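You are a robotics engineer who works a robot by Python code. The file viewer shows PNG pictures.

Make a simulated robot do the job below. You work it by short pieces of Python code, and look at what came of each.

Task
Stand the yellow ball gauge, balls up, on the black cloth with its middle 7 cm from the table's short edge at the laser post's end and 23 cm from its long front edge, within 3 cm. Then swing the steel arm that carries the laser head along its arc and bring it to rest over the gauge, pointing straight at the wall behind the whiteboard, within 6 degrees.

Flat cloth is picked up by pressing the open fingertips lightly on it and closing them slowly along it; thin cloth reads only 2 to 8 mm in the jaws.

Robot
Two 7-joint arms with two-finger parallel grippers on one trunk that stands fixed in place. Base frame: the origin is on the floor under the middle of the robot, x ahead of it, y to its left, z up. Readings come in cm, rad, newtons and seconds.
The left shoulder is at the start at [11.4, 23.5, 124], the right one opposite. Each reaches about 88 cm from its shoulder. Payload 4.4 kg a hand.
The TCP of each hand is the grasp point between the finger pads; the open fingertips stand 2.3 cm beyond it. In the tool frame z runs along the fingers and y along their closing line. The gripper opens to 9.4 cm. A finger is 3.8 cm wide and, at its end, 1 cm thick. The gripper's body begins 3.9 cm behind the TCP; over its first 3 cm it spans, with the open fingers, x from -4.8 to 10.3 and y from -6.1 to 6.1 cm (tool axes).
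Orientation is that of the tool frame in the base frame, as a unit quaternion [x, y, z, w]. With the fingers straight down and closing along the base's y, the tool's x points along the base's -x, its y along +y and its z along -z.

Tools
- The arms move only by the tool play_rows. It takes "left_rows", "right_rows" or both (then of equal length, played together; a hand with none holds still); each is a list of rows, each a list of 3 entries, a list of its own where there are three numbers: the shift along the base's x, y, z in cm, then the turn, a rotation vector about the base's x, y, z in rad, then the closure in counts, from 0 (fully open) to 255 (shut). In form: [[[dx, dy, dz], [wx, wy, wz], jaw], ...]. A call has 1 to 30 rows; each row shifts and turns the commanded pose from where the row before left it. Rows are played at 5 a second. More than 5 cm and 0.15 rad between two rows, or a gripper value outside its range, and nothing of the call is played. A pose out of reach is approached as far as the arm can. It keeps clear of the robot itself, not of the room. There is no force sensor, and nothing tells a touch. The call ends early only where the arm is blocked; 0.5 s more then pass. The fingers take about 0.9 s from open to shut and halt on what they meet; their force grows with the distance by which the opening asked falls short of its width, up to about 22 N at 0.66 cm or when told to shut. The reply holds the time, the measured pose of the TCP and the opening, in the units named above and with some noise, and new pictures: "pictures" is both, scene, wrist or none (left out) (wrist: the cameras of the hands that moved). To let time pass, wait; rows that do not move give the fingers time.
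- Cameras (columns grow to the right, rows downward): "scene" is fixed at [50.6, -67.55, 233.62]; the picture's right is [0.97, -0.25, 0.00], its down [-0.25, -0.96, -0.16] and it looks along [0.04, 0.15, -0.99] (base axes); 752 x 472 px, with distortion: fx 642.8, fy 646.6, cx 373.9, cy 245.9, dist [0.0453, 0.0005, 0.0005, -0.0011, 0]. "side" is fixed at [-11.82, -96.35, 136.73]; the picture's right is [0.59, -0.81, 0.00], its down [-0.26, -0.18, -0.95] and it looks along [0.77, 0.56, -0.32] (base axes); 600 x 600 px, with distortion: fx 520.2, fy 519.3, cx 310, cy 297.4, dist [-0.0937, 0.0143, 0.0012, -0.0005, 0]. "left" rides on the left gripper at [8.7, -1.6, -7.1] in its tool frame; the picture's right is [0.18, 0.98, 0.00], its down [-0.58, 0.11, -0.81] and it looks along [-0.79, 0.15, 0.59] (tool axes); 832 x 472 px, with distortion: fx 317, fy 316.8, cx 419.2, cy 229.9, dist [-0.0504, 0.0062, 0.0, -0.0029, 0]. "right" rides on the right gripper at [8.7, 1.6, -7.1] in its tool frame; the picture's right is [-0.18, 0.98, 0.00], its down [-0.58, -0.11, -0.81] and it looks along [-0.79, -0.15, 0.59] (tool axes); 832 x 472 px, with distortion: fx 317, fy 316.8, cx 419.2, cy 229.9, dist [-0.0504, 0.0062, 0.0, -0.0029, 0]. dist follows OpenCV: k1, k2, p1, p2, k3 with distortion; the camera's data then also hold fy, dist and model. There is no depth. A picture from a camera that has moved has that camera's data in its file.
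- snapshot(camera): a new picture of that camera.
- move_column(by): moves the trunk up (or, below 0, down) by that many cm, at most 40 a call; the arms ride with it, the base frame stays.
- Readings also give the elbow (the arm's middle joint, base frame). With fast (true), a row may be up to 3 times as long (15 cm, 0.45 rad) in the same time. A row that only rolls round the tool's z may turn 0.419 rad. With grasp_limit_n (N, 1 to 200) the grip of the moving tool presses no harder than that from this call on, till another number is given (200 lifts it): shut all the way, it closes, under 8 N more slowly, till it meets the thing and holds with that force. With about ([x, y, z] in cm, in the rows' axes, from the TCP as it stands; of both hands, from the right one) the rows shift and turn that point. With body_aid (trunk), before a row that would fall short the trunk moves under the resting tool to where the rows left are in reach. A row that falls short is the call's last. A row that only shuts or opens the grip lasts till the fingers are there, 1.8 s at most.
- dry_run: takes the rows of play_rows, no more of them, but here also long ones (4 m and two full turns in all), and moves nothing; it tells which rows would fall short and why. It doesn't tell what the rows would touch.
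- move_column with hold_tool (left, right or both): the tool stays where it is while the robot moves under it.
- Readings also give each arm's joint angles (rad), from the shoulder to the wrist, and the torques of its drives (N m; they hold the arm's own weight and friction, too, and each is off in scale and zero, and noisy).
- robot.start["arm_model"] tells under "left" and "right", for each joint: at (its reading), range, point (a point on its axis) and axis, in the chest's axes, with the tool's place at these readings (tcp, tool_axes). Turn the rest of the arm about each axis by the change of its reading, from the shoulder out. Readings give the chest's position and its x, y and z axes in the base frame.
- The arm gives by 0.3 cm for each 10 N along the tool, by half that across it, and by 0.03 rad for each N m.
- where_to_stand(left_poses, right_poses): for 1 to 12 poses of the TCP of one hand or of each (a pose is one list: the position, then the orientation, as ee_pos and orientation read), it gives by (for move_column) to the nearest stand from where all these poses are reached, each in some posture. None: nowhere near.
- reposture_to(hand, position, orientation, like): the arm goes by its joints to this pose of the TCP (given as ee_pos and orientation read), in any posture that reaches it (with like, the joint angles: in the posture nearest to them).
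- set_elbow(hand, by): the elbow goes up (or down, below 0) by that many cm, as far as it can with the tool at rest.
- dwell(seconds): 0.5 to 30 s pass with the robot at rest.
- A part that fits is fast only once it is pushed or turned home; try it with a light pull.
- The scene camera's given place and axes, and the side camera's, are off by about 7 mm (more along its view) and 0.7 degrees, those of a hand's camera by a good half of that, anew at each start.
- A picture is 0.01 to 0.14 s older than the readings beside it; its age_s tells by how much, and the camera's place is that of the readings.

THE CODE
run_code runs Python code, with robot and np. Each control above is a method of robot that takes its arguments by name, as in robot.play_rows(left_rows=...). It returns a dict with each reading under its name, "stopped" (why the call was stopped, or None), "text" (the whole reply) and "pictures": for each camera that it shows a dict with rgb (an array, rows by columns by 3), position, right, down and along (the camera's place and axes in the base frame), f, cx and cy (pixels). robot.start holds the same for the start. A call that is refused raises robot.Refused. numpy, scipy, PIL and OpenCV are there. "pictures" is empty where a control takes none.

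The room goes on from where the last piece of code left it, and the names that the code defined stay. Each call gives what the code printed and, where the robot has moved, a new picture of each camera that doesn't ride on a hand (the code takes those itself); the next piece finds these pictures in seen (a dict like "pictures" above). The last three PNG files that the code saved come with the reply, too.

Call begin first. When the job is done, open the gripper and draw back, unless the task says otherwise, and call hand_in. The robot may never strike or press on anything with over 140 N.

Request:
begin()

```text
The code runs in /workdir/runs/start0.
clock: 0.0
left_ee_pos: [52.76, -4.14, 133.38]
left_orientation: [0.0, 1.0, 0.001, -0.001]
left_gripper_width: 9.4
left_joint angles: [2.042, 0.653, -1.091, 1.546, -1.178, 1.85, -1.703]
left_joint torques: [23.61, 7.25, 10.7, -2.57, -0.23, 0.08, 0.13]
left_elbow: [45.6, 28.03, 138.69]
right_ee_pos: [35.22, -50.16, 136.94]
right_orientation: [0.001, 1.0, 0.0, -0.001]
right_gripper_width: 9.44
right_joint angles: [2.04, 0.316, 1.237, 1.937, 1.011, 2.011, 1.101]
right_joint torques: [19.02, 1.92, -6.27, -2.39, 0.03, 0.15, 0.04]
right_elbow: [46.76, -21.78, 136.9]
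trunk travel left (down, up): [-22.5, 16.3]
chest position: [7.03, 0.02, 121.67]
chest axes: [[0.9881, -0.0004, -0.1536], [0.0004, 1.0, 0.0], [0.1536, -0.0001, 0.9881]]
at 0 s; pictures: scene, side
```

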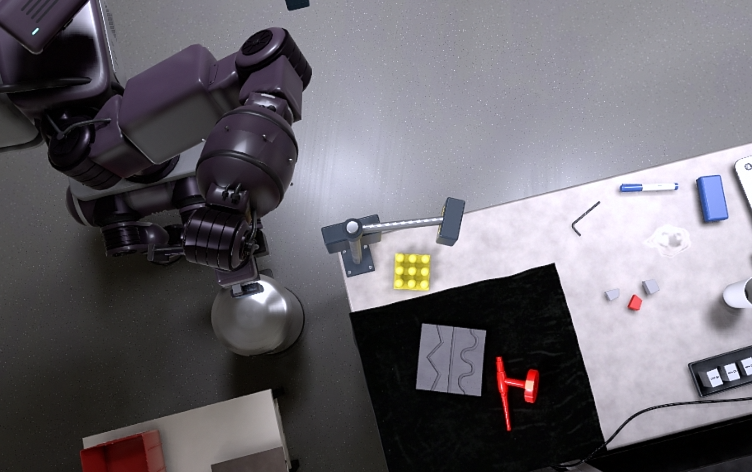

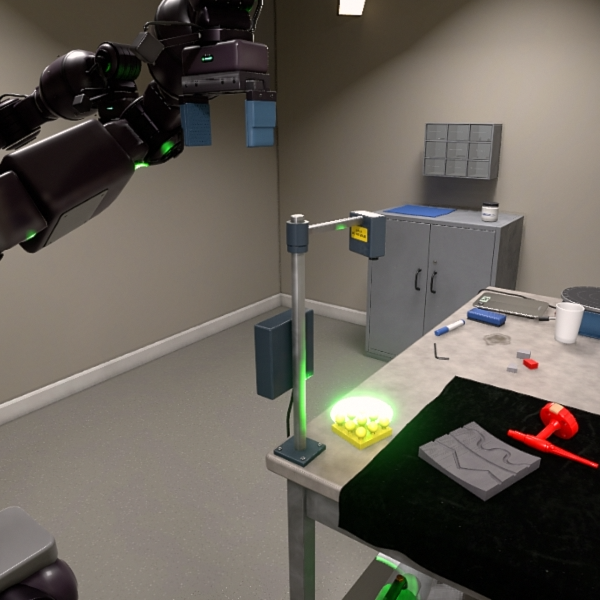

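```python
import numpy as np, cv2
from PIL import Image
print(robot.start.keys())
for k,v in robot.start.items():
    if k not in('pictures','text'): print(k,v)
P=robot.start['pictures']
for k,v in P.items():
    print(k,{a:b for a,b in v.items() if a!='rgb'})
def save(im,name,s=1,box=None):
    im=Image.fromarray(np.asarray(im).astype(np.uint8))
    if box: im=im.crop(box)
    im=im.resize((int(im.width*s),int(im.height*s)),Image.LANCZOS)
    im.save(name)
l=robot.snapshot(camera='left'); r=robot.snapshot(camera='right')
print(l.keys()); print(l['text'])
save(l['pictures']['left']['rgb'],'l.png',1.3)
save(r['pictures']['right']['rgb'],'r.png',1.3)
save(P['scene']['rgb'],'s.png',3,(300,170,640,472))
```

```text
dict_keys(['stopped', 'text', 'clock', 'left_ee_pos', 'left_orientation', 'left_gripper_width', 'left_joint angles', 'left_joint torques', 'left_elbow', 'right_ee_pos', 'right_orientation', 'right_gripper_width', 'right_joint angles', 'right_joint torques', 'right_elbow', 'trunk travel left (down, up)', 'chest position', 'chest axes', 'pictures', 'arm_model'])
stopped None
clock 0.0
left_ee_pos [52.76, -4.14, 133.38]
left_orientation [0.0, 1.0, 0.001, -0.001]
left_gripper_width 9.4
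left_joint angles [2.042, 0.653, -1.091, 1.546, -1.178, 1.85, -1.703]
left_joint torques [23.61, 7.25, 10.7, -2.57, -0.23, 0.08, 0.13]
left_elbow [45.6, 28.03, 138.69]
right_ee_pos [35.22, -50.16, 136.94]
right_orientation [0.001, 1.0, 0.0, -0.001]
right_gripper_width 9.44
right_joint angles [2.04, 0.316, 1.237, 1.937, 1.011, 2.011, 1.101]
right_joint torques [19.02, 1.92, -6.27, -2.39, 0.03, 0.15, 0.04]
right_elbow [46.76, -21.78, 136.9]
trunk travel left (down, up) [-22.5, 16.3]
chest position [7.03, 0.02, 121.67]
chest axes [[0.9881, -0.0004, -0.1536], [0.0004, 1.0, 0.0], [0.1536, -0.0001, 0.9881]]
arm_model {'left': {'at': [2.04221, 0.65275, -1.09101, 1.54584, -1.17775, 1.8497, -1.70344], 'range': [[-1.15192, 2.96706], [-0.40143, 2.56563], [-2.56563, 2.56563], [0.03491, 2.51327], [-2.86234, 2.86234], [-2.00713, 2.00713], [-3.00197, 3.00197]], 'point': [[2.0, 17.08, 0.0], [3.95, 23.54, 3.04], [13.34, 25.83, 8.75], [35.45, 28.15, 22.99], [39.03, 18.34, 27.81], [41.01, -4.05, 34.69], [41.85, -4.06, 29.25]], 'axis': [[0.0, -0.9553, -0.2955], [-0.4541, -0.2633, 0.8512], [-0.8361, -0.2042, -0.5092], [0.5449, -0.2017, -0.8139], [-0.0842, 0.9526, -0.2925], [0.9793, 0.1333, 0.1521], [-0.1536, 0.0008, 0.9881]], 'slides': [False, False, False, False, False, False, False], 'tcp': [43.49, -4.06, 18.68], 'tool_axes': [[-0.9881, -0.001, -0.1536], [-0.0008, 1.0, -0.0009], [0.1536, -0.0008, -0.9881]]}, 'right': {'at': [2.04099, 0.31521, 1.23726, 1.93801, 1.0102, 2.00992, 1.10078], 'range': [[-1.15192, 2.96706], [-0.40143, 2.56563], [-2.56563, 2.56563], [0.03491, 2.51327], [-2.86234, 2.86234], [-2.00713, 2.00713], [-3.00197, 3.00197]], 'point': [[2.0, -17.08, 0.0], [3.95, -23.54, 3.03], [13.96, -22.2, 7.94], [36.81, -21.66, 21.15], [34.06, -31.16, 27.03], [23.01, -50.12, 35.45], [23.85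, -50.12, 30.01]], 'axis': [[0.0, -0.9553, 0.2955], [0.4531, -0.2634, -0.8517], [0.8914, 0.1194, 0.4373], [0.4237, -0.5623, -0.7101], [-0.4703, -0.8066, 0.3581], [0.8809, -0.4534, 0.1358], [0.1522, -0.0003, -0.9884]], 'slides': [False, False, False, False, False, False, False], 'tcp': [25.48, -50.12, 19.44], 'tool_axes': [[-0.9884, 0.0006, -0.1522], [0.0006, 1.0, -0.0002], [0.1522, -0.0003, -0.9884]]}}
scene {'position': array([ 50.6 , -67.55, 233.62]), 'right': array([ 0.9675, -0.2529,  0.    ]), 'down': array([-0.2497, -0.9551, -0.1593]), 'along': array([ 0.0403,  0.1541, -0.9872]), 'f': 642.8, 'cx': 373.9, 'cy': 245.9, 'fy': 646.6, 'dist': array([ 0.0453,  0.0005,  0.0005, -0.0011,  0.    ]), 'model': 'radial', 'age_s': 0.039}
right {'position': array([ 26.58, -48.33, 143.97]), 'right': array([1.850e-01, 9.827e-01, 2.000e-04]), 'down': array([ 0.5821, -0.1097,  0.8056]), 'along': array([ 0.7917, -0.1488, -0.5924]), 'f': 317.0, 'cx': 419.2, 'cy': 229.9, 'fy': 316.8, 'dist': array([-0.0504,  0.0062,  0.    , -0.0029,  0.    ]), 'model': 'radial', 'age_s': 0.052}
left {'position': array([ 44.02,  -5.84, 140.61]), 'right': array([-0.1852,  0.9827, -0.0012]), 'down': array([0.5817, 0.1106, 0.8059]), 'along': array([ 0.7921,  0.1485, -0.5921]), 'f': 317.0, 'cx': 419.2, 'cy': 229.9, 'fy': 316.8, 'dist': array([-0.0504,  0.0062,  0.    , -0.0029,  0.    ]), 'model': 'radial', 'age_s': 0.031}
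side {'position': array([-11.82, -96.35, 136.73]), 'right': array([ 0.5858, -0.8104,  0.    ]), 'down': array([-0.2554, -0.1846, -0.949 ]), 'along': array([ 0.7691,  0.556 , -0.3152]), 'f': 520.2, 'cx': 310.0, 'cy': 297.4, 'fy': 519.3, 'dist': array([-0.0937,  0.0143,  0.0012, -0.0005,  0.    ]), 'model': 'radial', 'age_s': 0.025}
dict_keys(['stopped', 'text', 'taken', 'pictures'])
taken
at 0 s; pictures: l.png, r.png, s.png
```

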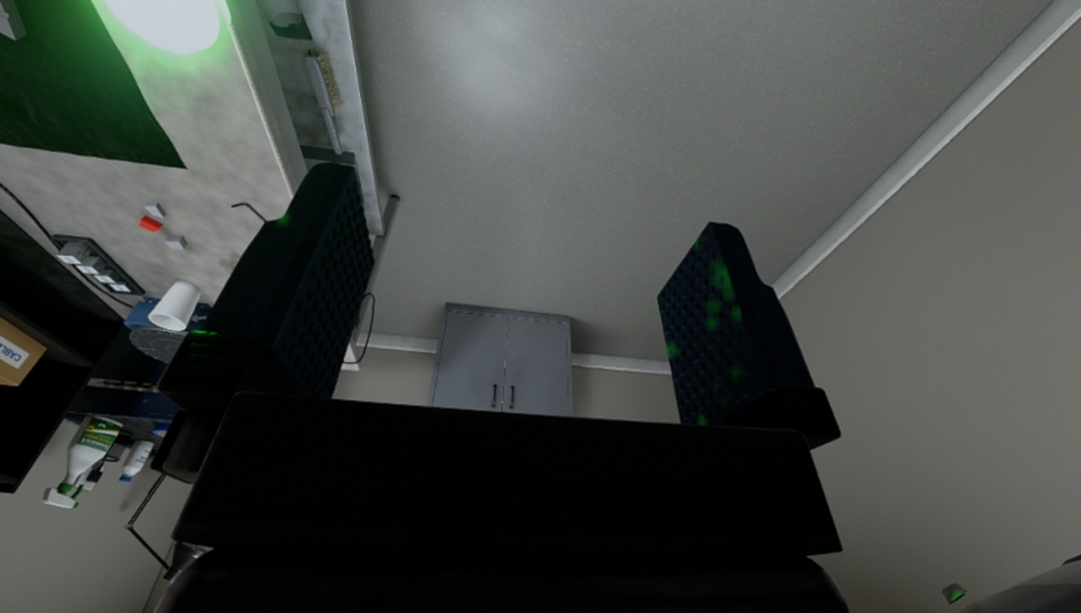

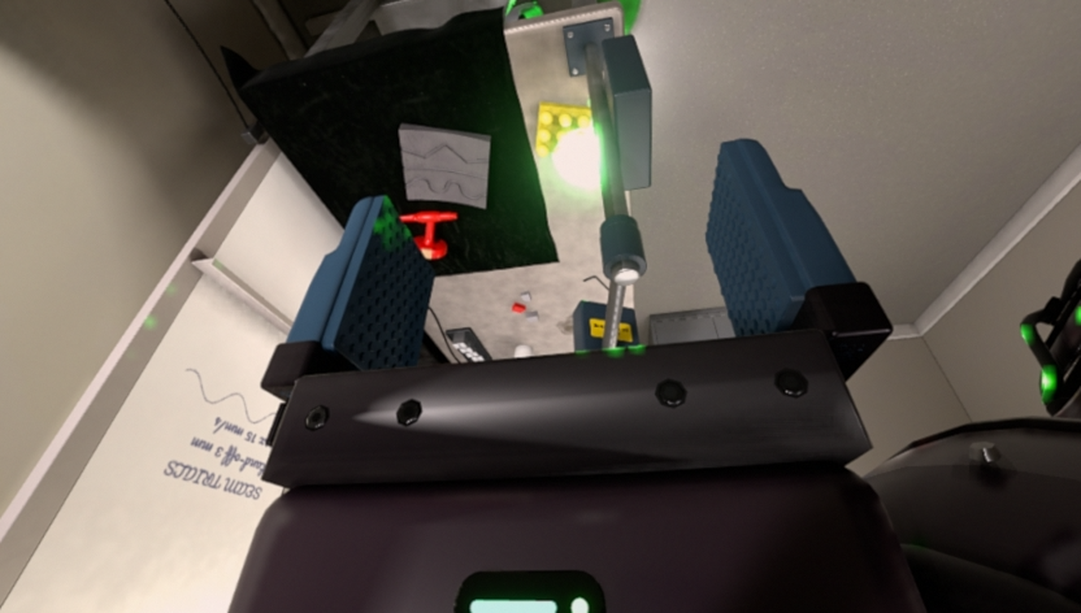

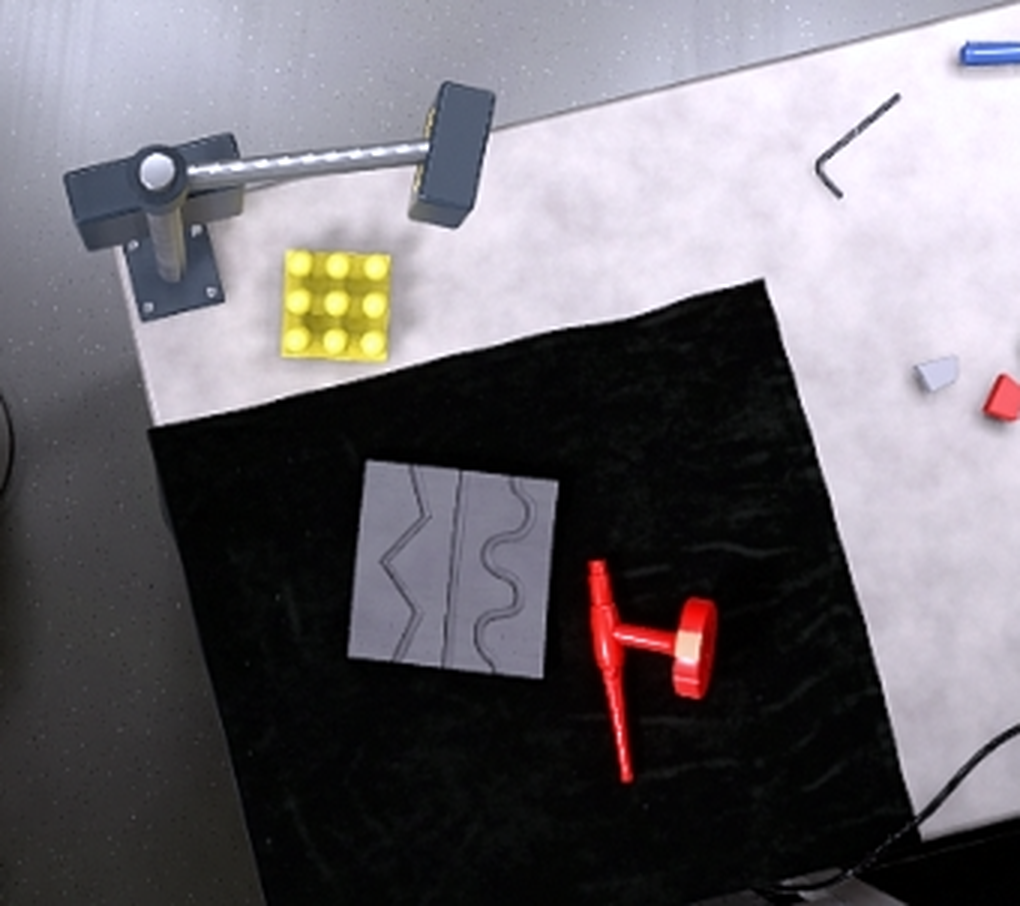

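```python
from scipy.spatial.transform import Rotation as Rot
def Kof(c): return np.array([[c['f'],0,c['cx']],[0,c.get('fy',c['f']),c['cy']],[0,0,1.]])
def Rof(c): return np.array([c['right'],c['down'],c['along']],float)
def ray(c,uv):
    p=cv2.undistortPointsIter(np.array([[uv]],float),Kof(c),np.array(c['dist'],float),None,None,(3,100,1e-9))[0,0]
    d=Rof(c).T@np.array([p[0],p[1],1.]); return np.array(c['position'],float),d/np.linalg.norm(d)
def onz(c,uv,z):
    o,d=ray(c,uv); return o+d*(z-o[2])/d[2]
def proj(c,X):
    X=np.atleast_2d(np.array(X,float)); Y=(X-c['position'])@Rof(c).T
    return cv2.projectPoints(Y,np.zeros(3),np.zeros(3),Kof(c),np.array(c['dist'],float))[0][:,0]
def tri(obs):
    A=np.zeros((3,3));b=np.zeros(3)
    for c,uv in obs:
        o,d=ray(c,uv);M=np.eye(3)-np.outer(d,d);A+=M;b+=M@o
    X=np.linalg.solve(A,b)
    res=[np.linalg.norm(np.cross(X-ray(c,uv)[0],ray(c,uv)[1])) for c,uv in obs]
    return X.round(2),np.round(res,2)
def grid(im,name,box,s,step=10,gain=1):
    a=np.clip(255*(np.asarray(im)/255.)**(1/gain),0,255).astype(np.uint8)
    a=a[box[1]:box[3],box[0]:box[2]]
    a=cv2.resize(a,None,fx=s,fy=s,interpolation=cv2.INTER_CUBIC)
    a=np.ascontiguousarray(a)
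    for u in range((box[0]//step+1)*step,box[2],step):
        x=int((u-box[0]+.5)*s); cv2.line(a,(x,0),(x,8),(0,255,255),1)
        if (u//step)%2==0: cv2.putText(a,str(u),(x-12,20),0,0.4,(0,255,255),1)
    for v in range((box[1]//step+1)*step,box[3],step):
        y=int((v-box[1]+.5)*s); cv2.line(a,(0,y),(8,y),(0,255,255),1)
        if (v//step)%2==0: cv2.putText(a,str(v),(10,y+4),0,0.4,(0,255,255),1)
    Image.fromarray(a).save(name)
S0=P['scene'];D0=P['side'];R0=P['right']
grid(D0['rgb'],'a.png',(240,190,440,500),4)
grid(S0['rgb'],'b.png',(310,180,490,330),6)
grid(R0['rgb'],'c.png',(360,0,540,280),4)
```

```text
at 0 s; pictures: a.png, b.png, c.png
```

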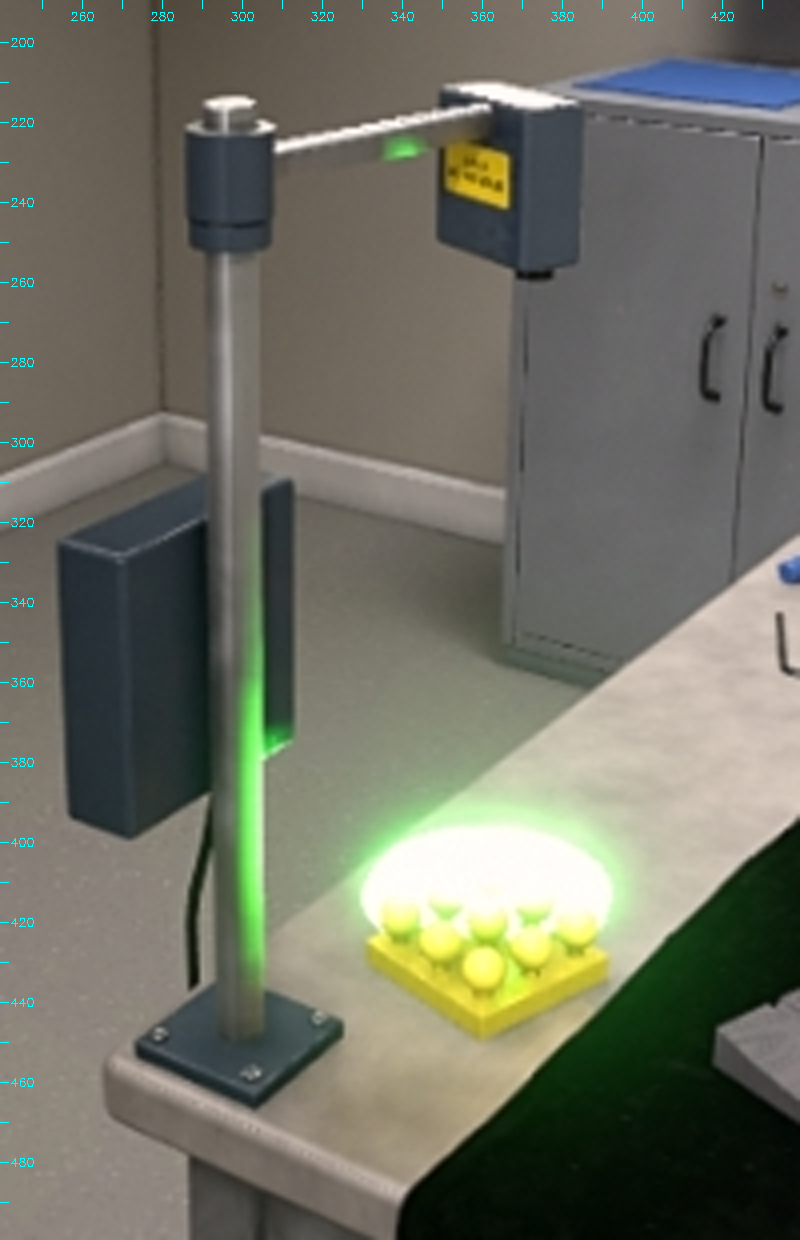

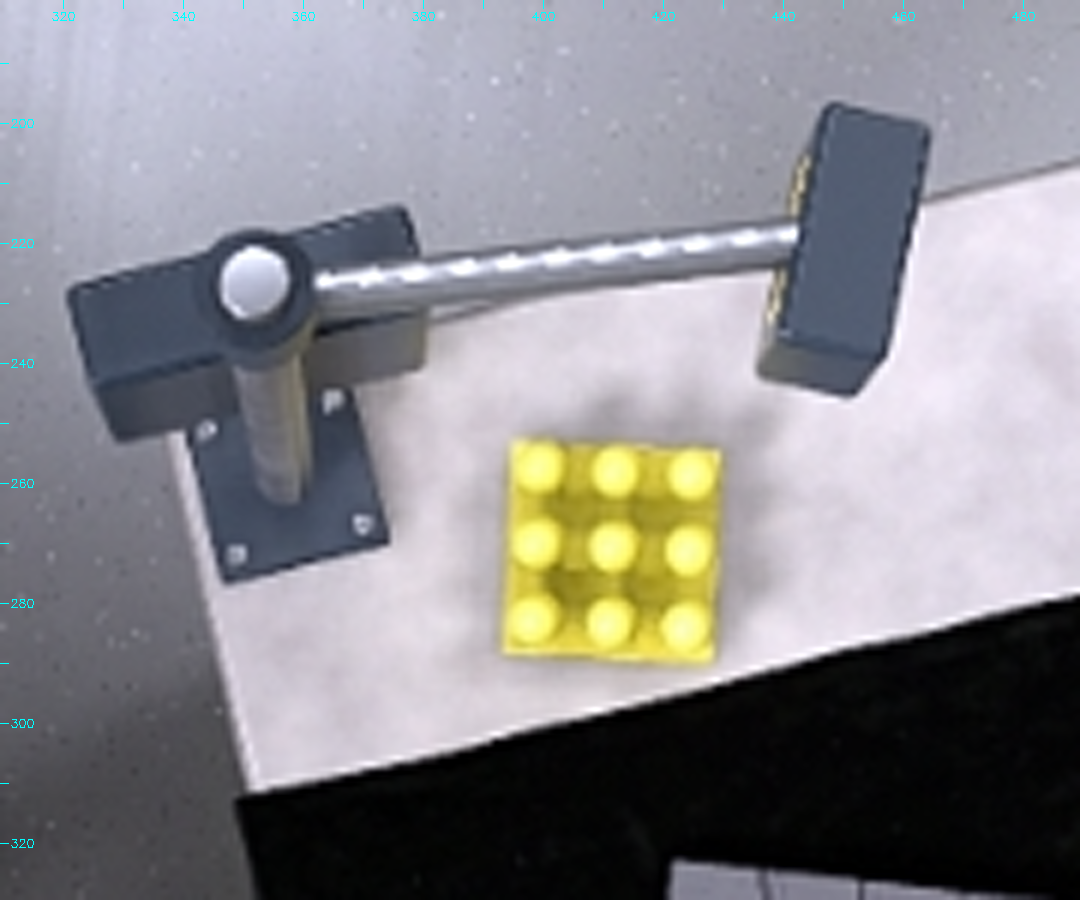

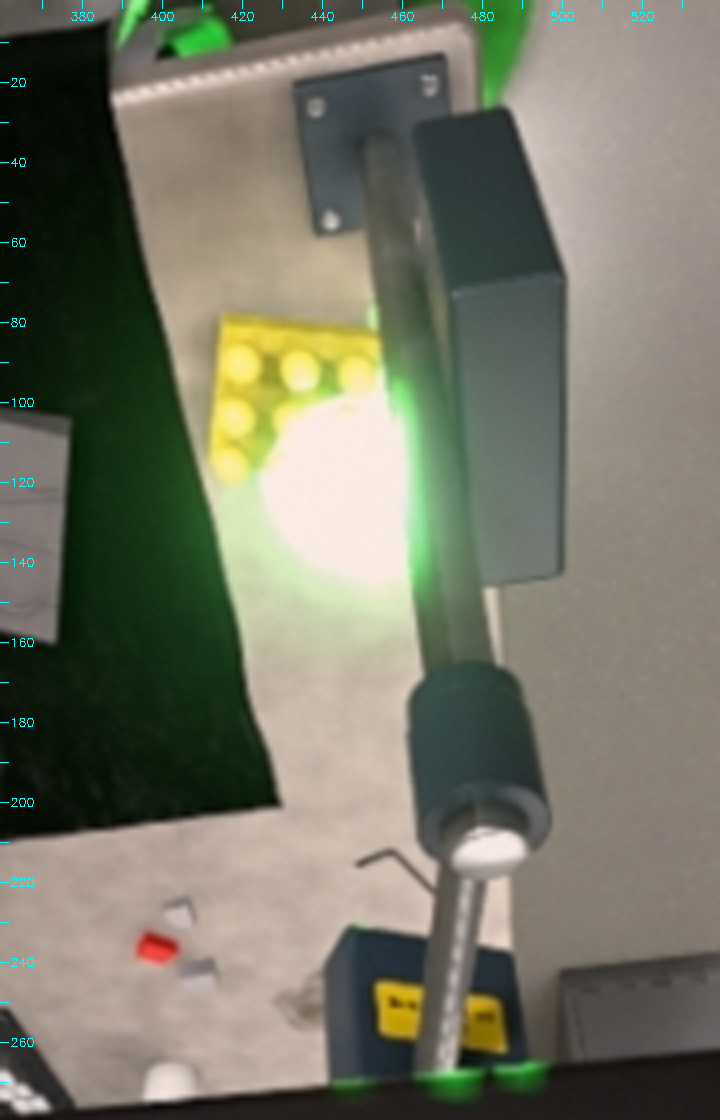

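```python
def g(box,s,x,y): return (box[0]+x/s-.5,box[1]+y/s-.5)
d=lambda x,y:(D0,g((240,190),4,x,y)); s=lambda x,y:(S0,g((310,180),6,x,y)); r=lambda x,y:(R0,g((360,0),4,x,y))
F={
'posttop':[d(229,103),s(254,283),r(490,851)],
'screw-x-y':[d(251,1073),s(236,554),r(316,106)],
'screw+x-y':[d(319,1017),s(363,524),r(330,220)],
'screw-x+y':[d(159,1034),s(206,431),r(429,84)],
'ball--':[d(484,966),s(535,620),r(241,364)],
'ball0-':[d(530,946),s(609,622),r(236,416)],
'ball+-':[d(576,926),s(685,626),r(231,464)],
'ball-0':[d(440,941),s(537,542),r(299,371)],
'ball-+':[d(400,916),s(540,466),r(357,376)],
'gcorner--top':[d(484,1016),s(502,655),r(222,325)],
'clothcorner':[(D0,(455.5,376)),(S0,(554.5,263)),r(281,806)],
'red':[(D0,(531,363)),(S0,(635,302)),r(157,947)],
'headcorner-x-y top':[d(522,108),s(780,335)],
'headcorner+x-y top':[d(580,100),s(886,360)],
'headcorner-x+y top':[d(441,90),s(828,102)],
'headcorner-x-y bot':[d(518,268),s(757,374),r(352,928)],
'armend':[d(486,118),s(797,246)],
'boxtop -x+y':[d(58,541),s(67,291),r(565,275)],
'boxtop -x-y':[d(123,557),s(92,385),r(452,293)],
'boxtop +x-y':[d(293,480),s(428,306)],
}
for k,v in F.items(): print(k,*tri(v))
save(D0['rgb'],'a.png',2)
save(S0['rgb'],'b.png',2)
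```

```text
posttop [ 52.51 -46.59 123.34] [0.57 0.56 0.11]
screw-x-y [ 49.97 -49.04  81.14] [0.79 0.93 0.17]
screw+x-y [ 55.11 -49.14  81.25] [0.77 0.87 0.13]
screw-x+y [ 50.   -43.91  81.07] [0.7  0.86 0.19]
ball-- [ 60.59 -54.63  83.16] [0.76 0.77 0.12]
ball0- [ 63.4  -55.45  83.11] [0.79 0.8  0.17]
ball+- [ 66.25 -56.32  83.06] [0.82 0.78 0.19]
ball-0 [ 61.49 -51.72  83.03] [0.73 0.82 0.19]
ball-+ [ 62.4  -48.84  82.91] [0.76 0.82 0.16]
gcorner--top [ 59.15 -55.45  81.55] [0.84 0.79 0.22]
clothcorner [ 98.16 -58.87  79.98] [0.74 0.45 0.35]
red [113.42 -72.45  80.94] [1.01 0.47 0.63]
headcorner-x-y top [ 67.09 -51.62 121.71] [0.48 0.48]
headcorner+x-y top [ 69.84 -53.08 121.84] [0.4 0.4]
headcorner-x+y top [ 70.45 -45.28 121.49] [0.59 0.59]
headcorner-x-y bot [ 67.18 -51.53 114.5 ] [0.57 0.48 0.12]
armend [ 68.44 -49.04 120.82] [0.48 0.48]
boxtop -x+y [ 46.77 -41.95 105.81] [0.61 0.73 0.14]
boxtop -x-y [ 46.78 -45.34 105.88] [0.66 0.78 0.13]
boxtop +x-y [ 58.31 -45.46 105.78] [0.64 0.64]
at 0 s; pictures: a.png, b.png
```

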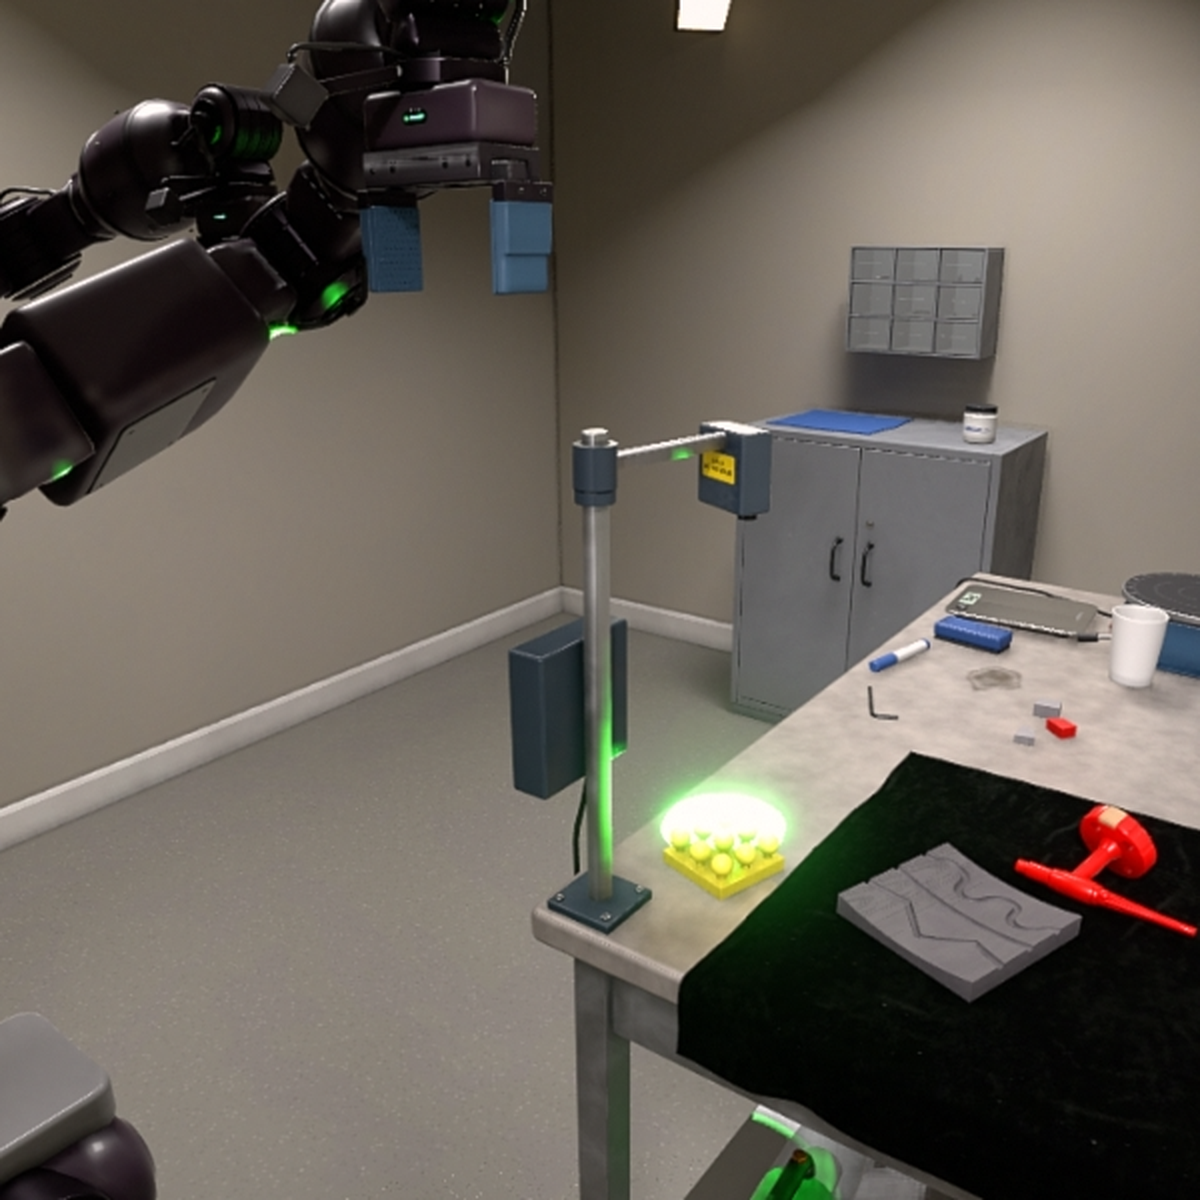

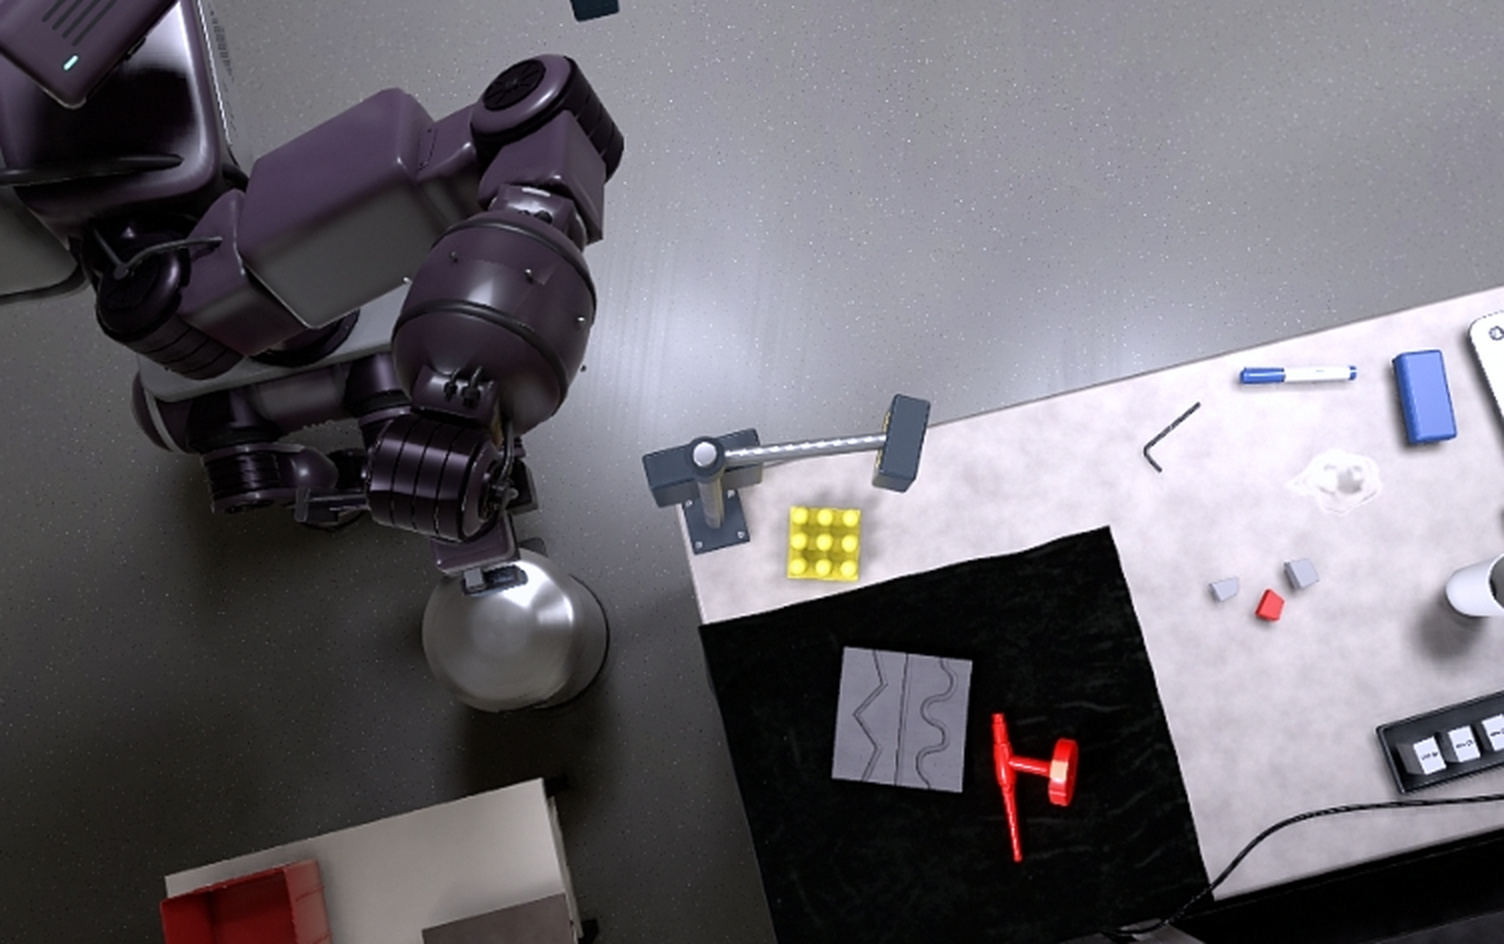

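```python
for nm,uv in dict(front1=(385,232),front2=(490,206),front3=(600,179.5),front4=(748,144),short1=(338,252),short2=(351,311),blockA=(422,323.5),blockB=(486,330),blockC=(481.5,396),blockD=(416,389),back1=(607,450),back2=(750,416)).items():
    print(nm,onz(S0,uv,80).round(1))
for nm,o in dict(A=[(D0,(419,446.5)),(S0,(422,323.5))],B=[(D0,(474,421)),(S0,(486,330))],C=[(D0,(540.5,458)),(S0,(481.5,396))],D=[(D0,(485,491)),(S0,(416,389))]).items(): print(nm,tri(o))
AM=robot.start['arm_model']['right']
q0=np.array(AM['at']);PT=np.array(AM['point']);AX=np.array(AM['axis']);AX/=np.linalg.norm(AX,axis=1)[:,None];RNG=np.array(AM['range'])
def chest(rd): 
    return np.array(rd['chest position']),Rot.from_matrix(np.array(rd['chest axes']).T).as_matrix()
def rotm(a,t):
    K=np.array([[0,-a[2],a[1]],[a[2],0,-a[0]],[-a[1],a[0],0]]);return np.eye(3)+np.sin(t)*K+(1-np.cos(t))*K@K
TA=Rot.from_matrix(np.array(AM['tool_axes']).T).as_matrix()
def fk(q,ch):
    R=ch[1].copy();t=ch[0].copy();pts=[];axs=[]
    for i in range(7):
        pts.append(R@PT[i]+t);axs.append(R@AX[i])
        Ri=rotm(AX[i],q[i]-q0[i]);t=t+R@(PT[i]-Ri@PT[i]);R=R@Ri
    return R@np.array(AM['tcp'])+t,R@TA,np.array(pts),np.array(axs)
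ch=chest(robot.start)
p,R,pts,axs=fk(q0,ch);print(p,R.round(3),pts.round(1))
print(robot.dry_run(right_rows=[[[5,-10,-10],[0,0,0],0]]))
```

```text
front1 [ 60.3 -41.   80. ]
front2 [ 86.8 -41.2  80. ]
front3 [114.6 -41.7  80. ]
front4 [151.9 -42.4  80. ]
short1 [ 48.1 -42.8  80. ]
short2 [ 47.7 -57.3  80. ]
blockA [ 63.2 -64.4  80. ]
blockB [ 77.5 -69.7  80. ]
blockC [ 72.2 -83.9  80. ]
blockD [ 57.9 -78.6  80. ]
back1 [  96.5 -102.4   80. ]
back2 [ 130.2 -103.2   80. ]
A (array([ 63.34, -65.17,  82.31]), array([0.79, 0.79]))
B (array([ 77.33, -70.4 ,  82.31]), array([0.8, 0.8]))
C (array([ 72.04, -84.37,  82.39]), array([0.73, 0.73]))
D (array([ 57.98, -79.1 ,  82.4 ]), array([0.74, 0.74]))
[ 35.17337677 -50.1116968  136.96449965] [[-1.     0.001 -0.001]
 [ 0.001  1.    -0.   ]
 [ 0.001 -0.    -1.   ]] [[  9.  -17.1 121.4]
 [ 11.4 -23.5 124.1]
 [ 22.  -22.2 127.4]
 [ 46.6 -21.7 136.9]
 [ 44.8 -31.2 143.1]
 [ 35.2 -50.1 153.2]
 [ 35.2 -50.1 147.7]]
{'stopped': None, 'text': 'every row is in reach', 'every row is in reach': '', 'pictures': {}}
at 0 s; pictures: scene, side
```

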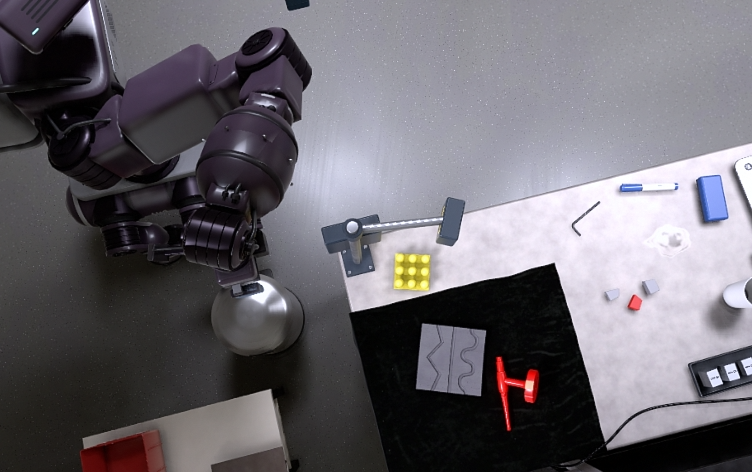

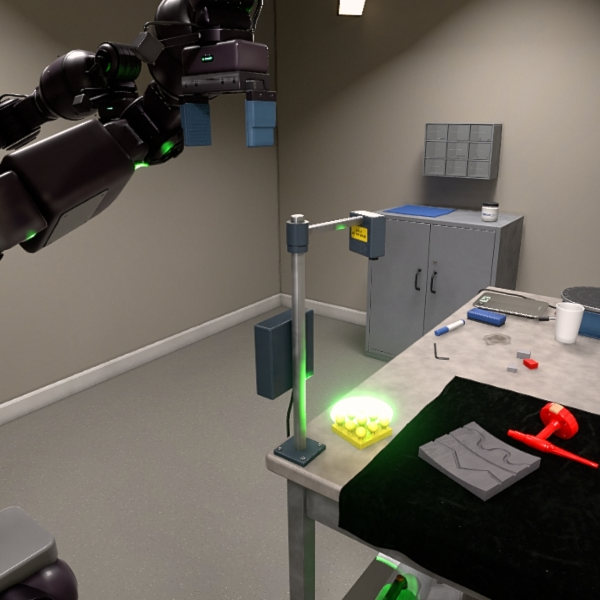

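```python
from scipy.optimize import least_squares
def ik(p,R,ch,qi,elb=None,w=0.02):
    def f(q):
        pp,RR,pts,_=fk(q,ch)
        e=[pp-p,30*Rot.from_matrix(RR@R.T).as_rotvec()]
        e.append(w*(pts[3]-elb) if elb is not None else w*(q-qi))
        return np.concatenate(e)
    sol=least_squares(f,np.clip(qi,RNG[:,0]+.03,RNG[:,1]-.03),bounds=(RNG[:,0]+.02,RNG[:,1]-.02),max_nfev=60)
    return sol.x,np.linalg.norm(sol.fun[:6])
POST=np.array([52.5,-46.5]);ARMAZ=np.radians(-9)
def dbox(X,c,h,yaw=0):
    Y=(X-np.array(c))@rotm([0,0,1],yaw);D=np.abs(Y)-np.array(h)
    return np.linalg.norm(np.maximum(D,0),axis=1)+np.minimum(D.max(1),0)
def dseg(X,a,b):
    a=np.array(a,float);b=np.array(b,float);t=np.clip((X-a)@(b-a)/((b-a)@(b-a)),0,1);return np.linalg.norm(X-a-t[:,None]*(b-a),axis=1)
def obst(X,az=None):
    az=ARMAZ if az is None else az
    u=np.array([np.cos(az),np.sin(az)])
    return dict(post=np.minimum(dseg(X,[*POST,80],[*POST,122.5])-1.2,dseg(X,[*POST,118],[*POST,121])-2.1),
      box=dbox(X,[52.5,-43.6,99],[6,1.9,7.2]),rod=dseg(X,[*POST,120.8],[*(POST+16*u),120.8])-.7,
      head=dbox(X,[*(POST+17.8*u),117.7],[1.8,3.7,4.2],az-np.radians(19)),table=dbox(X,[120,-73,40],[72,31.5,40]),block=dbox(X,[67.7,-74.8,81.2],[7.5,7.5,1.3],np.radians(-21)))
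def spheres(q,ch):
    p,R,pts,_=fk(q,ch);S=[]
    for t in np.linspace(0,1,8): S.append((*(pts[1]*(1-t)+pts[3]*t),9 if t<.8 else 8,0))
    for t in np.linspace(0,1,12): S.append((*(pts[3]*(1-t)+pts[5]*t),7.5 if t<.72 else 6,1))
    for z in (-16.2,-13,-10): S.append((*(p+R@[0,0,z]),6,2))
    for x in(-3.3,0,3.3):
        for y in(-4.6,0,4.6):
            for z in(-5.4,-9): S.append((*(p+R@[x,y,z]),2,3))
    for c in([8.7,1.6,-7.1],[10,1.6,-9],[6,0,-10]): S.append((*(p+R@c),2.8,4))
    return np.array(S)
NM=['upper','fore','wrist','body','cam']
def clear(q,ch,az=None,skip=()):
    S=spheres(q,ch);o=obst(S[:,:3],az);out=[]
    for k,v in o.items():
        if k in skip: continue
        v=v-S[:,3];i=v.argmin();out.append((round(v[i],1),k,NM[int(S[i,4])]))
    return sorted(out)
def toolR(azx,tilt):
    # tool x azimuth azx (deg); fingers tilt toward tool x side by tilt (deg)
    a=np.radians(azx);t=np.radians(tilt);u=np.array([np.cos(a),np.sin(a),0]);k=np.array([0,0,1.])
    z=-k*np.cos(t)+u*np.sin(t);x=u*np.cos(t)+k*np.sin(t);return np.array([x,np.cross(z,x),z]).T
G=np.array([64.3,-52.6,82.5])
rng=np.random.default_rng(0)
import time;t0=time.time()
for dz in(0,-18):
  c2=(ch[0]+[0,0,dz],ch[1])
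  for az,tilt in[(73,0),(73,20),(73,35),(73,45),(-17,0),(-17,30),(-107,0),(163,0)]:
    best=[]
    for elb in([25,-65,105+dz/2],[30,-55,90],[30,-58,125+dz],[45,-20,110]):
      for k in range(2):
        qi=rng.uniform(RNG[:,0],RNG[:,1])*.5+np.array([.4,.4,0,.5,0,0,0])
        q,e=ik(G,toolR(az,tilt),c2,qi,np.array(elb))
        if e<.3: best.append((clear(q,c2,skip=('table','block'))[0],q.round(2),fk(q,c2)[2][3].round(0)))
    best.sort(key=lambda b:-b[0][0])
    print(dz,az,tilt,best[0] if best else None)
print(time.time()-t0)
```

```text
0 73 0 ((np.float64(-2.6), 'post', 'fore'), array([ 0.78,  1.04, -0.7 ,  1.09,  1.25, -1.34,  1.96]), array([ 31., -53., 107.]))
0 73 20 ((np.float64(1.4), 'post', 'fore'), array([ 0.89,  1.16, -1.06,  0.99,  1.92, -1.09,  1.68]), array([ 31., -54., 112.]))
0 73 35 ((np.float64(3.5), 'post', 'fore'), array([ 0.75,  1.06, -0.71,  0.85,  1.98, -1.24,  1.49]), array([ 30., -53., 107.]))
0 73 45 ((np.float64(4.4), 'box', 'fore'), array([ 0.78,  1.03, -0.76,  0.72, -0.93,  1.29, -1.81]), array([ 31., -52., 107.]))
0 -17 0 ((np.float64(-2.6), 'post', 'fore'), array([ 1.25,  1.18, -1.71,  1.1 , -1.27,  0.94,  0.39]), array([ 36., -52., 118.]))
0 -17 30 ((np.float64(-2.6), 'post', 'fore'), array([ 1.27,  1.31, -1.85,  1.44,  0.99, -0.44, -1.88]), array([ 32., -55., 121.]))
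0 -107 0 ((np.float64(-2.6), 'post', 'fore'), array([ 0.78,  1.04, -0.7 ,  1.09, -1.89,  1.34,  1.96]), array([ 31., -53., 107.]))
0 163 0 ((np.float64(-2.5), 'post', 'fore'), array([ 1.24,  1.18, -1.67,  1.1 ,  1.85, -0.95,  0.4 ]), array([ 35., -52., 118.]))
-18 73 0 ((np.float64(-1.3), 'post', 'fore'), array([ 0.9 ,  1.26, -0.62,  1.32, -1.76,  1.61, -1.08]), array([ 30., -56.,  98.]))
-18 73 20 ((np.float64(2.6), 'post', 'fore'), array([ 0.83,  1.29, -0.56,  1.24,  1.71, -1.47,  1.92]), array([ 28., -57.,  98.]))
-18 73 35 ((np.float64(4.9), 'box', 'body'), array([ 0.79,  1.3 , -0.57,  1.17, -1.15,  1.39, -1.37]), array([ 27., -57.,  97.]))
-18 73 45 ((np.float64(5.9), 'box', 'body'), array([ 0.78,  1.3 , -0.6 ,  1.11, -0.94,  1.37, -1.48]), array([ 27., -57.,  97.]))
-18 -17 0 ((np.float64(-1.3), 'post', 'fore'), array([ 0.9 ,  1.26, -0.63,  1.32,  1.39, -1.61, -2.65]), array([ 30., -56.,  98.]))
-18 -17 30 ((np.float64(-2.5), 'post', 'fore'), array([ 0.74,  1.46, -0.7 ,  1.66,  1.14, -1.04, -2.36]), array([ 23., -59., 101.]))
-18 -107 0 ((np.float64(-1.3), 'post', 'fore'), array([ 0.9 ,  1.26, -0.62,  1.32,  1.38, -1.61, -1.08]), array([ 30., -56.,  98.]))
-18 163 0 ((np.float64(-1.2), 'post', 'fore'), array([ 1.21,  1.4 , -1.2 ,  1.33,  1.67, -1.37,  0.5 ]), array([ 30., -56., 105.]))
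37.04680871963501
at 0 s; pictures: none, as the robot has not moved
```

```python
def quat(R): return Rot.from_matrix(R).as_quat().tolist()
for tp in([30,-65,132],[35,-70,125],[25,-70,130]):
  for az,tilt in[(73,35),(100,20)]:
    q,e=ik(np.array(tp,float),toolR(az,tilt),ch,np.array([1.2,1.5,-.8,1.5,-1.15,1.39,-1.37]),np.array([15,-60,125.]))
    pts=fk(q,ch)[2]
    print(tp,az,tilt,q.round(2),round(e,2),pts[3].round(0),pts[5].round(0))
    cl=[(clear(q0+(q-q0)*t,ch)[0][0],fk(q0+(q-q0)*t,ch)[0].round(0).tolist()) for t in np.linspace(0,1,7)]
    print('   ',[(float(a),b) for a,b in cl])
print(robot.where_to_stand(right_poses=[[*G.tolist(),*quat(toolR(73,35))]]))
grid(R0['rgb'],'c.png',(0,0,300,472),2.5,step=20)
```

```text
[30, -65, 132] 73 35 [ 2.05  2.33 -1.55  1.51 -0.79  1.99 -1.39] 0.01 [ -0. -59. 130.] [ 27. -74. 145.]
    [(18.2, [35.0, -50.0, 137.0]), (15.1, [20.0, -49.0, 148.0]), (15.5, [12.0, -39.0, 156.0]), (20.4, [16.0, -31.0, 159.0]), (25.8, [28.0, -33.0, 158.0]), (29.1, [36.0, -47.0, 149.0]), (28.2, [30.0, -65.0, 132.0])]
[30, -65, 132] 100 20 [ 1.5   2.3  -1.22  1.54 -0.87  1.99 -1.96] 0.01 [  1. -57. 137.] [ 31. -70. 147.]
    [(18.2, [35.0, -50.0, 137.0]), (11.9, [21.0, -50.0, 146.0]), (10.0, [15.0, -41.0, 154.0]), (15.7, [21.0, -33.0, 157.0]), (23.7, [33.0, -34.0, 153.0]), (22.9, [39.0, -47.0, 143.0]), (25.9, [30.0, -65.0, 132.0])]
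[35, -70, 125] 73 35 [ 2.55  2.27 -2.04  1.3  -1.01  1.99 -1.52] 0.0 [  5. -60. 126.] [ 32. -79. 138.]
    [(18.2, [35.0, -50.0, 137.0]), (18.3, [18.0, -47.0, 152.0]), (20.5, [10.0, -35.0, 160.0]), (23.9, [16.0, -26.0, 163.0]), (27.3, [31.0, -32.0, 162.0]), (30.7, [39.0, -52.0, 150.0]), (24.9, [35.0, -70.0, 125.0])]
[35, -70, 125] 100 20 [ 2.13  2.16 -1.81  1.37 -1.12  1.99 -2.02] 0.0 [  6. -60. 131.] [ 36. -75. 140.]
    [(18.2, [35.0, -50.0, 137.0]), (16.1, [20.0, -47.0, 150.0]), (16.0, [14.0, -35.0, 158.0]), (19.2, [22.0, -26.0, 161.0]), (23.7, [37.0, -31.0, 157.0]), (24.2, [45.0, -49.0, 144.0]), (23.0, [35.0, -70.0, 125.0])]
[25, -70, 130] 73 35 [ 1.77  2.39 -1.51  1.38 -0.74  1.99 -1.67] 0.01 [ -3. -57. 133.] [ 22. -79. 143.]
    [(18.2, [35.0, -50.0, 137.0]), (13.4, [20.0, -50.0, 148.0]), (13.0, [14.0, -41.0, 157.0]), (18.7, [20.0, -33.0, 160.0]), (25.6, [32.0, -36.0, 156.0]), (26.9, [37.0, -52.0, 146.0]), (33.4, [25.0, -70.0, 130.0])]
[25, -70, 130] 100 20 [ 1.49  2.37 -1.33  1.45 -0.92  1.99 -2.18] 0.01 [ -2. -56. 137.] [ 26. -75. 145.]
    [(18.2, [35.0, -50.0, 137.0]), (11.8, [21.0, -50.0, 147.0]), (10.3, [16.0, -41.0, 155.0]), (16.5, [23.0, -33.0, 157.0]), (24.6, [35.0, -36.0, 153.0]), (22.9, [39.0, -52.0, 142.0]), (31.0, [25.0, -70.0, 130.0])]
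{'stopped': None, 'text': 'by: -20.0', 'by': -20.0, 'pictures': {}}
at 0 s; pictures: scene, side, c.png
```

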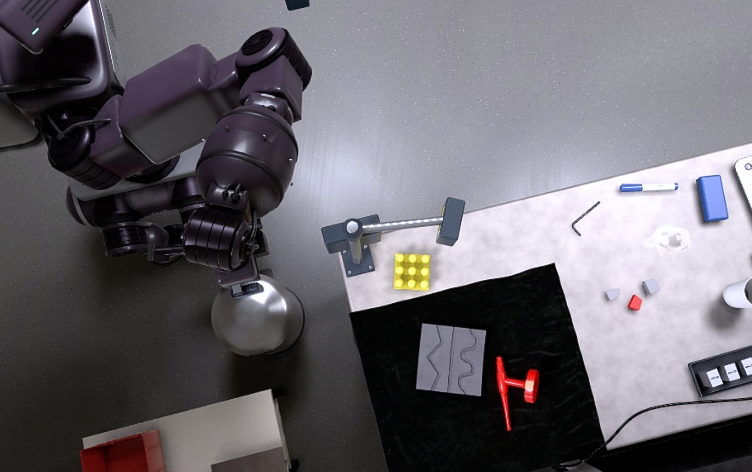

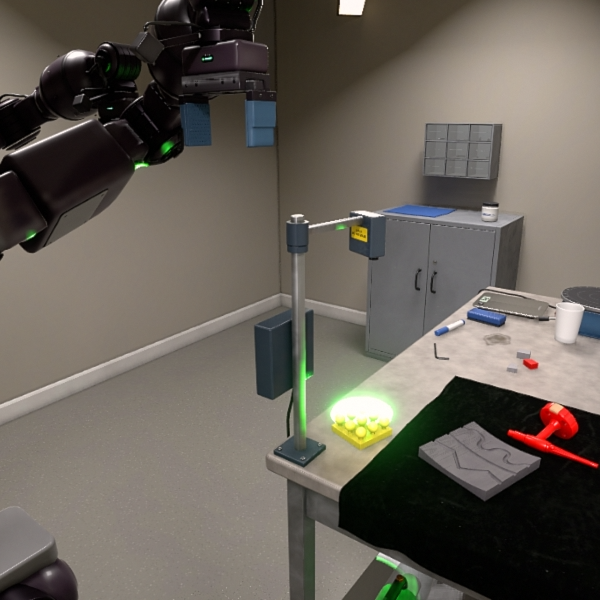

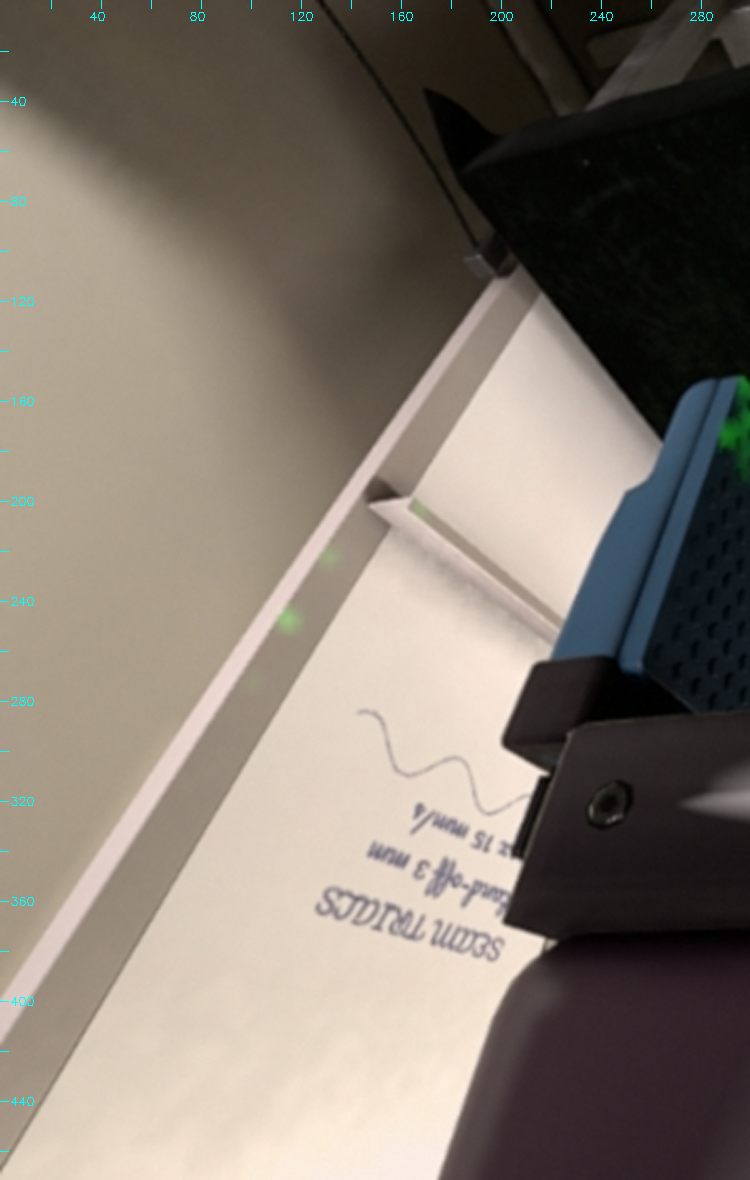

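```python
for a,b in [((0,424),(280,305)),((283,305),(365,326))]:
    A,B=onz(D0,a,0),onz(D0,b,0);print(A.round(),B.round(),np.degrees(np.arctan2(*(B-A)[1::-1])))
A,B=onz(R0,(163,202),100),onz(R0,(224,250),100);print('tray',A,B,np.degrees(np.arctan2(*(B-A)[1::-1])))
for tp,el in(([38,-66,112],[15,-58,118]),([40,-68,118],[15,-58,122]),([35,-62,110],[15,-58,115])):
    q,e=ik(np.array(tp,float),toolR(73,30),ch,np.array([.8,1.5,-.8,1.5,-1.15,1.39,-1.37]),np.array(el,float))
    pts=fk(q,ch)[2]
    print(tp,q.round(2),round(e,2),pts[3].round(0),pts[5].round(0))
    for t in np.linspace(0,1,7):
        qq=q0+(q-q0)*t;p,R,pts,_=fk(qq,ch);print('   ',clear(qq,ch)[0],p.round(0),pts[3].round(0),pts[5].round(0))
```

```text
[ 72. 153.   0.] [292. 153.   0.] 0.07194863877712203
[294. 151.   0.] [292.  75.   0.] -91.04484829660738
tray [  65.27639545 -111.31402296  100.        ] [  84.62997552 -110.89324356  100.        ] 1.2455104197221523
[38, -66, 112] [ 2.43  2.3  -2.29  1.54 -1.04  1.6  -1.57] 0.01 [  4. -60. 125.] [ 36. -74. 126.]
    (np.float64(18.2), 'post', 'fore') [ 35. -50. 137.] [ 47. -22. 137.] [ 35. -50. 153.]
    (np.float64(17.7), 'post', 'upper') [ 17. -46. 152.] [ 43. -32. 143.] [ 21. -43. 167.]
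    (np.float64(19.3), 'post', 'upper') [  9. -31. 159.] [ 37. -40. 146.] [ 17. -31. 173.]
    (np.float64(22.9), 'post', 'upper') [ 19. -21. 161.] [ 30. -48. 146.] [ 26. -28. 173.]
    (np.float64(26.4), 'post', 'upper') [ 37. -28. 156.] [ 22. -55. 142.] [ 38. -39. 168.]
    (np.float64(18.8), 'post', 'body') [ 46. -49. 140.] [ 13. -59. 135.] [ 43. -58. 152.]
    (np.float64(15.2), 'post', 'cam') [ 38. -66. 112.] [  4. -60. 125.] [ 36. -74. 126.]
[40, -68, 118] [ 2.54  2.22 -2.28  1.39 -1.03  1.73 -1.56] 0.02 [  7. -61. 127.] [ 38. -76. 132.]
    (np.float64(18.2), 'post', 'fore') [ 35. -50. 137.] [ 47. -22. 137.] [ 35. -50. 153.]
    (np.float64(18.5), 'post', 'upper') [ 17. -46. 152.] [ 43. -31. 143.] [ 21. -43. 168.]
    (np.float64(20.5), 'post', 'upper') [  9. -32. 160.] [ 37. -39. 147.] [ 17. -32. 174.]
    (np.float64(23.5), 'post', 'upper') [ 18. -21. 163.] [ 30. -47. 147.] [ 25. -28. 176.]
    (np.float64(26.5), 'post', 'upper') [ 36. -28. 159.] [ 22. -54. 144.] [ 37. -39. 171.]
    (np.float64(23.8), 'post', 'body') [ 46. -49. 145.] [ 14. -59. 137.] [ 42. -59. 157.]
    (np.float64(17.0), 'post', 'cam') [ 40. -68. 118.] [  7. -61. 127.] [ 38. -76. 132.]
[35, -62, 110] [ 2.64  2.55 -2.28  1.73 -1.25  1.75 -1.41] 0.01 [  1. -58. 117.] [ 33. -70. 124.]
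    (np.float64(18.2), 'post', 'fore') [ 35. -50. 137.] [ 47. -22. 137.] [ 35. -50. 153.]
    (np.float64(18.5), 'post', 'upper') [ 15. -46. 151.] [ 42. -33. 144.] [ 18. -43. 166.]
    (np.float64(21.8), 'post', 'upper') [  6. -31. 156.] [ 34. -42. 147.] [ 11. -33. 171.]
    (np.float64(25.7), 'post', 'upper') [ 16. -23. 158.] [ 25. -51. 146.] [ 18. -30. 173.]
    (np.float64(29.7), 'post', 'upper') [ 31. -32. 155.] [ 16. -57. 140.] [ 28. -41. 168.]
    (np.float64(22.7), 'post', 'body') [ 39. -52. 139.] [  7. -60. 130.] [ 34. -59. 152.]
    (np.float64(14.2), 'post', 'cam') [ 35. -62. 110.] [  1. -58. 117.] [ 33. -70. 124.]
at 0 s; pictures: none, as the robot has not moved
```

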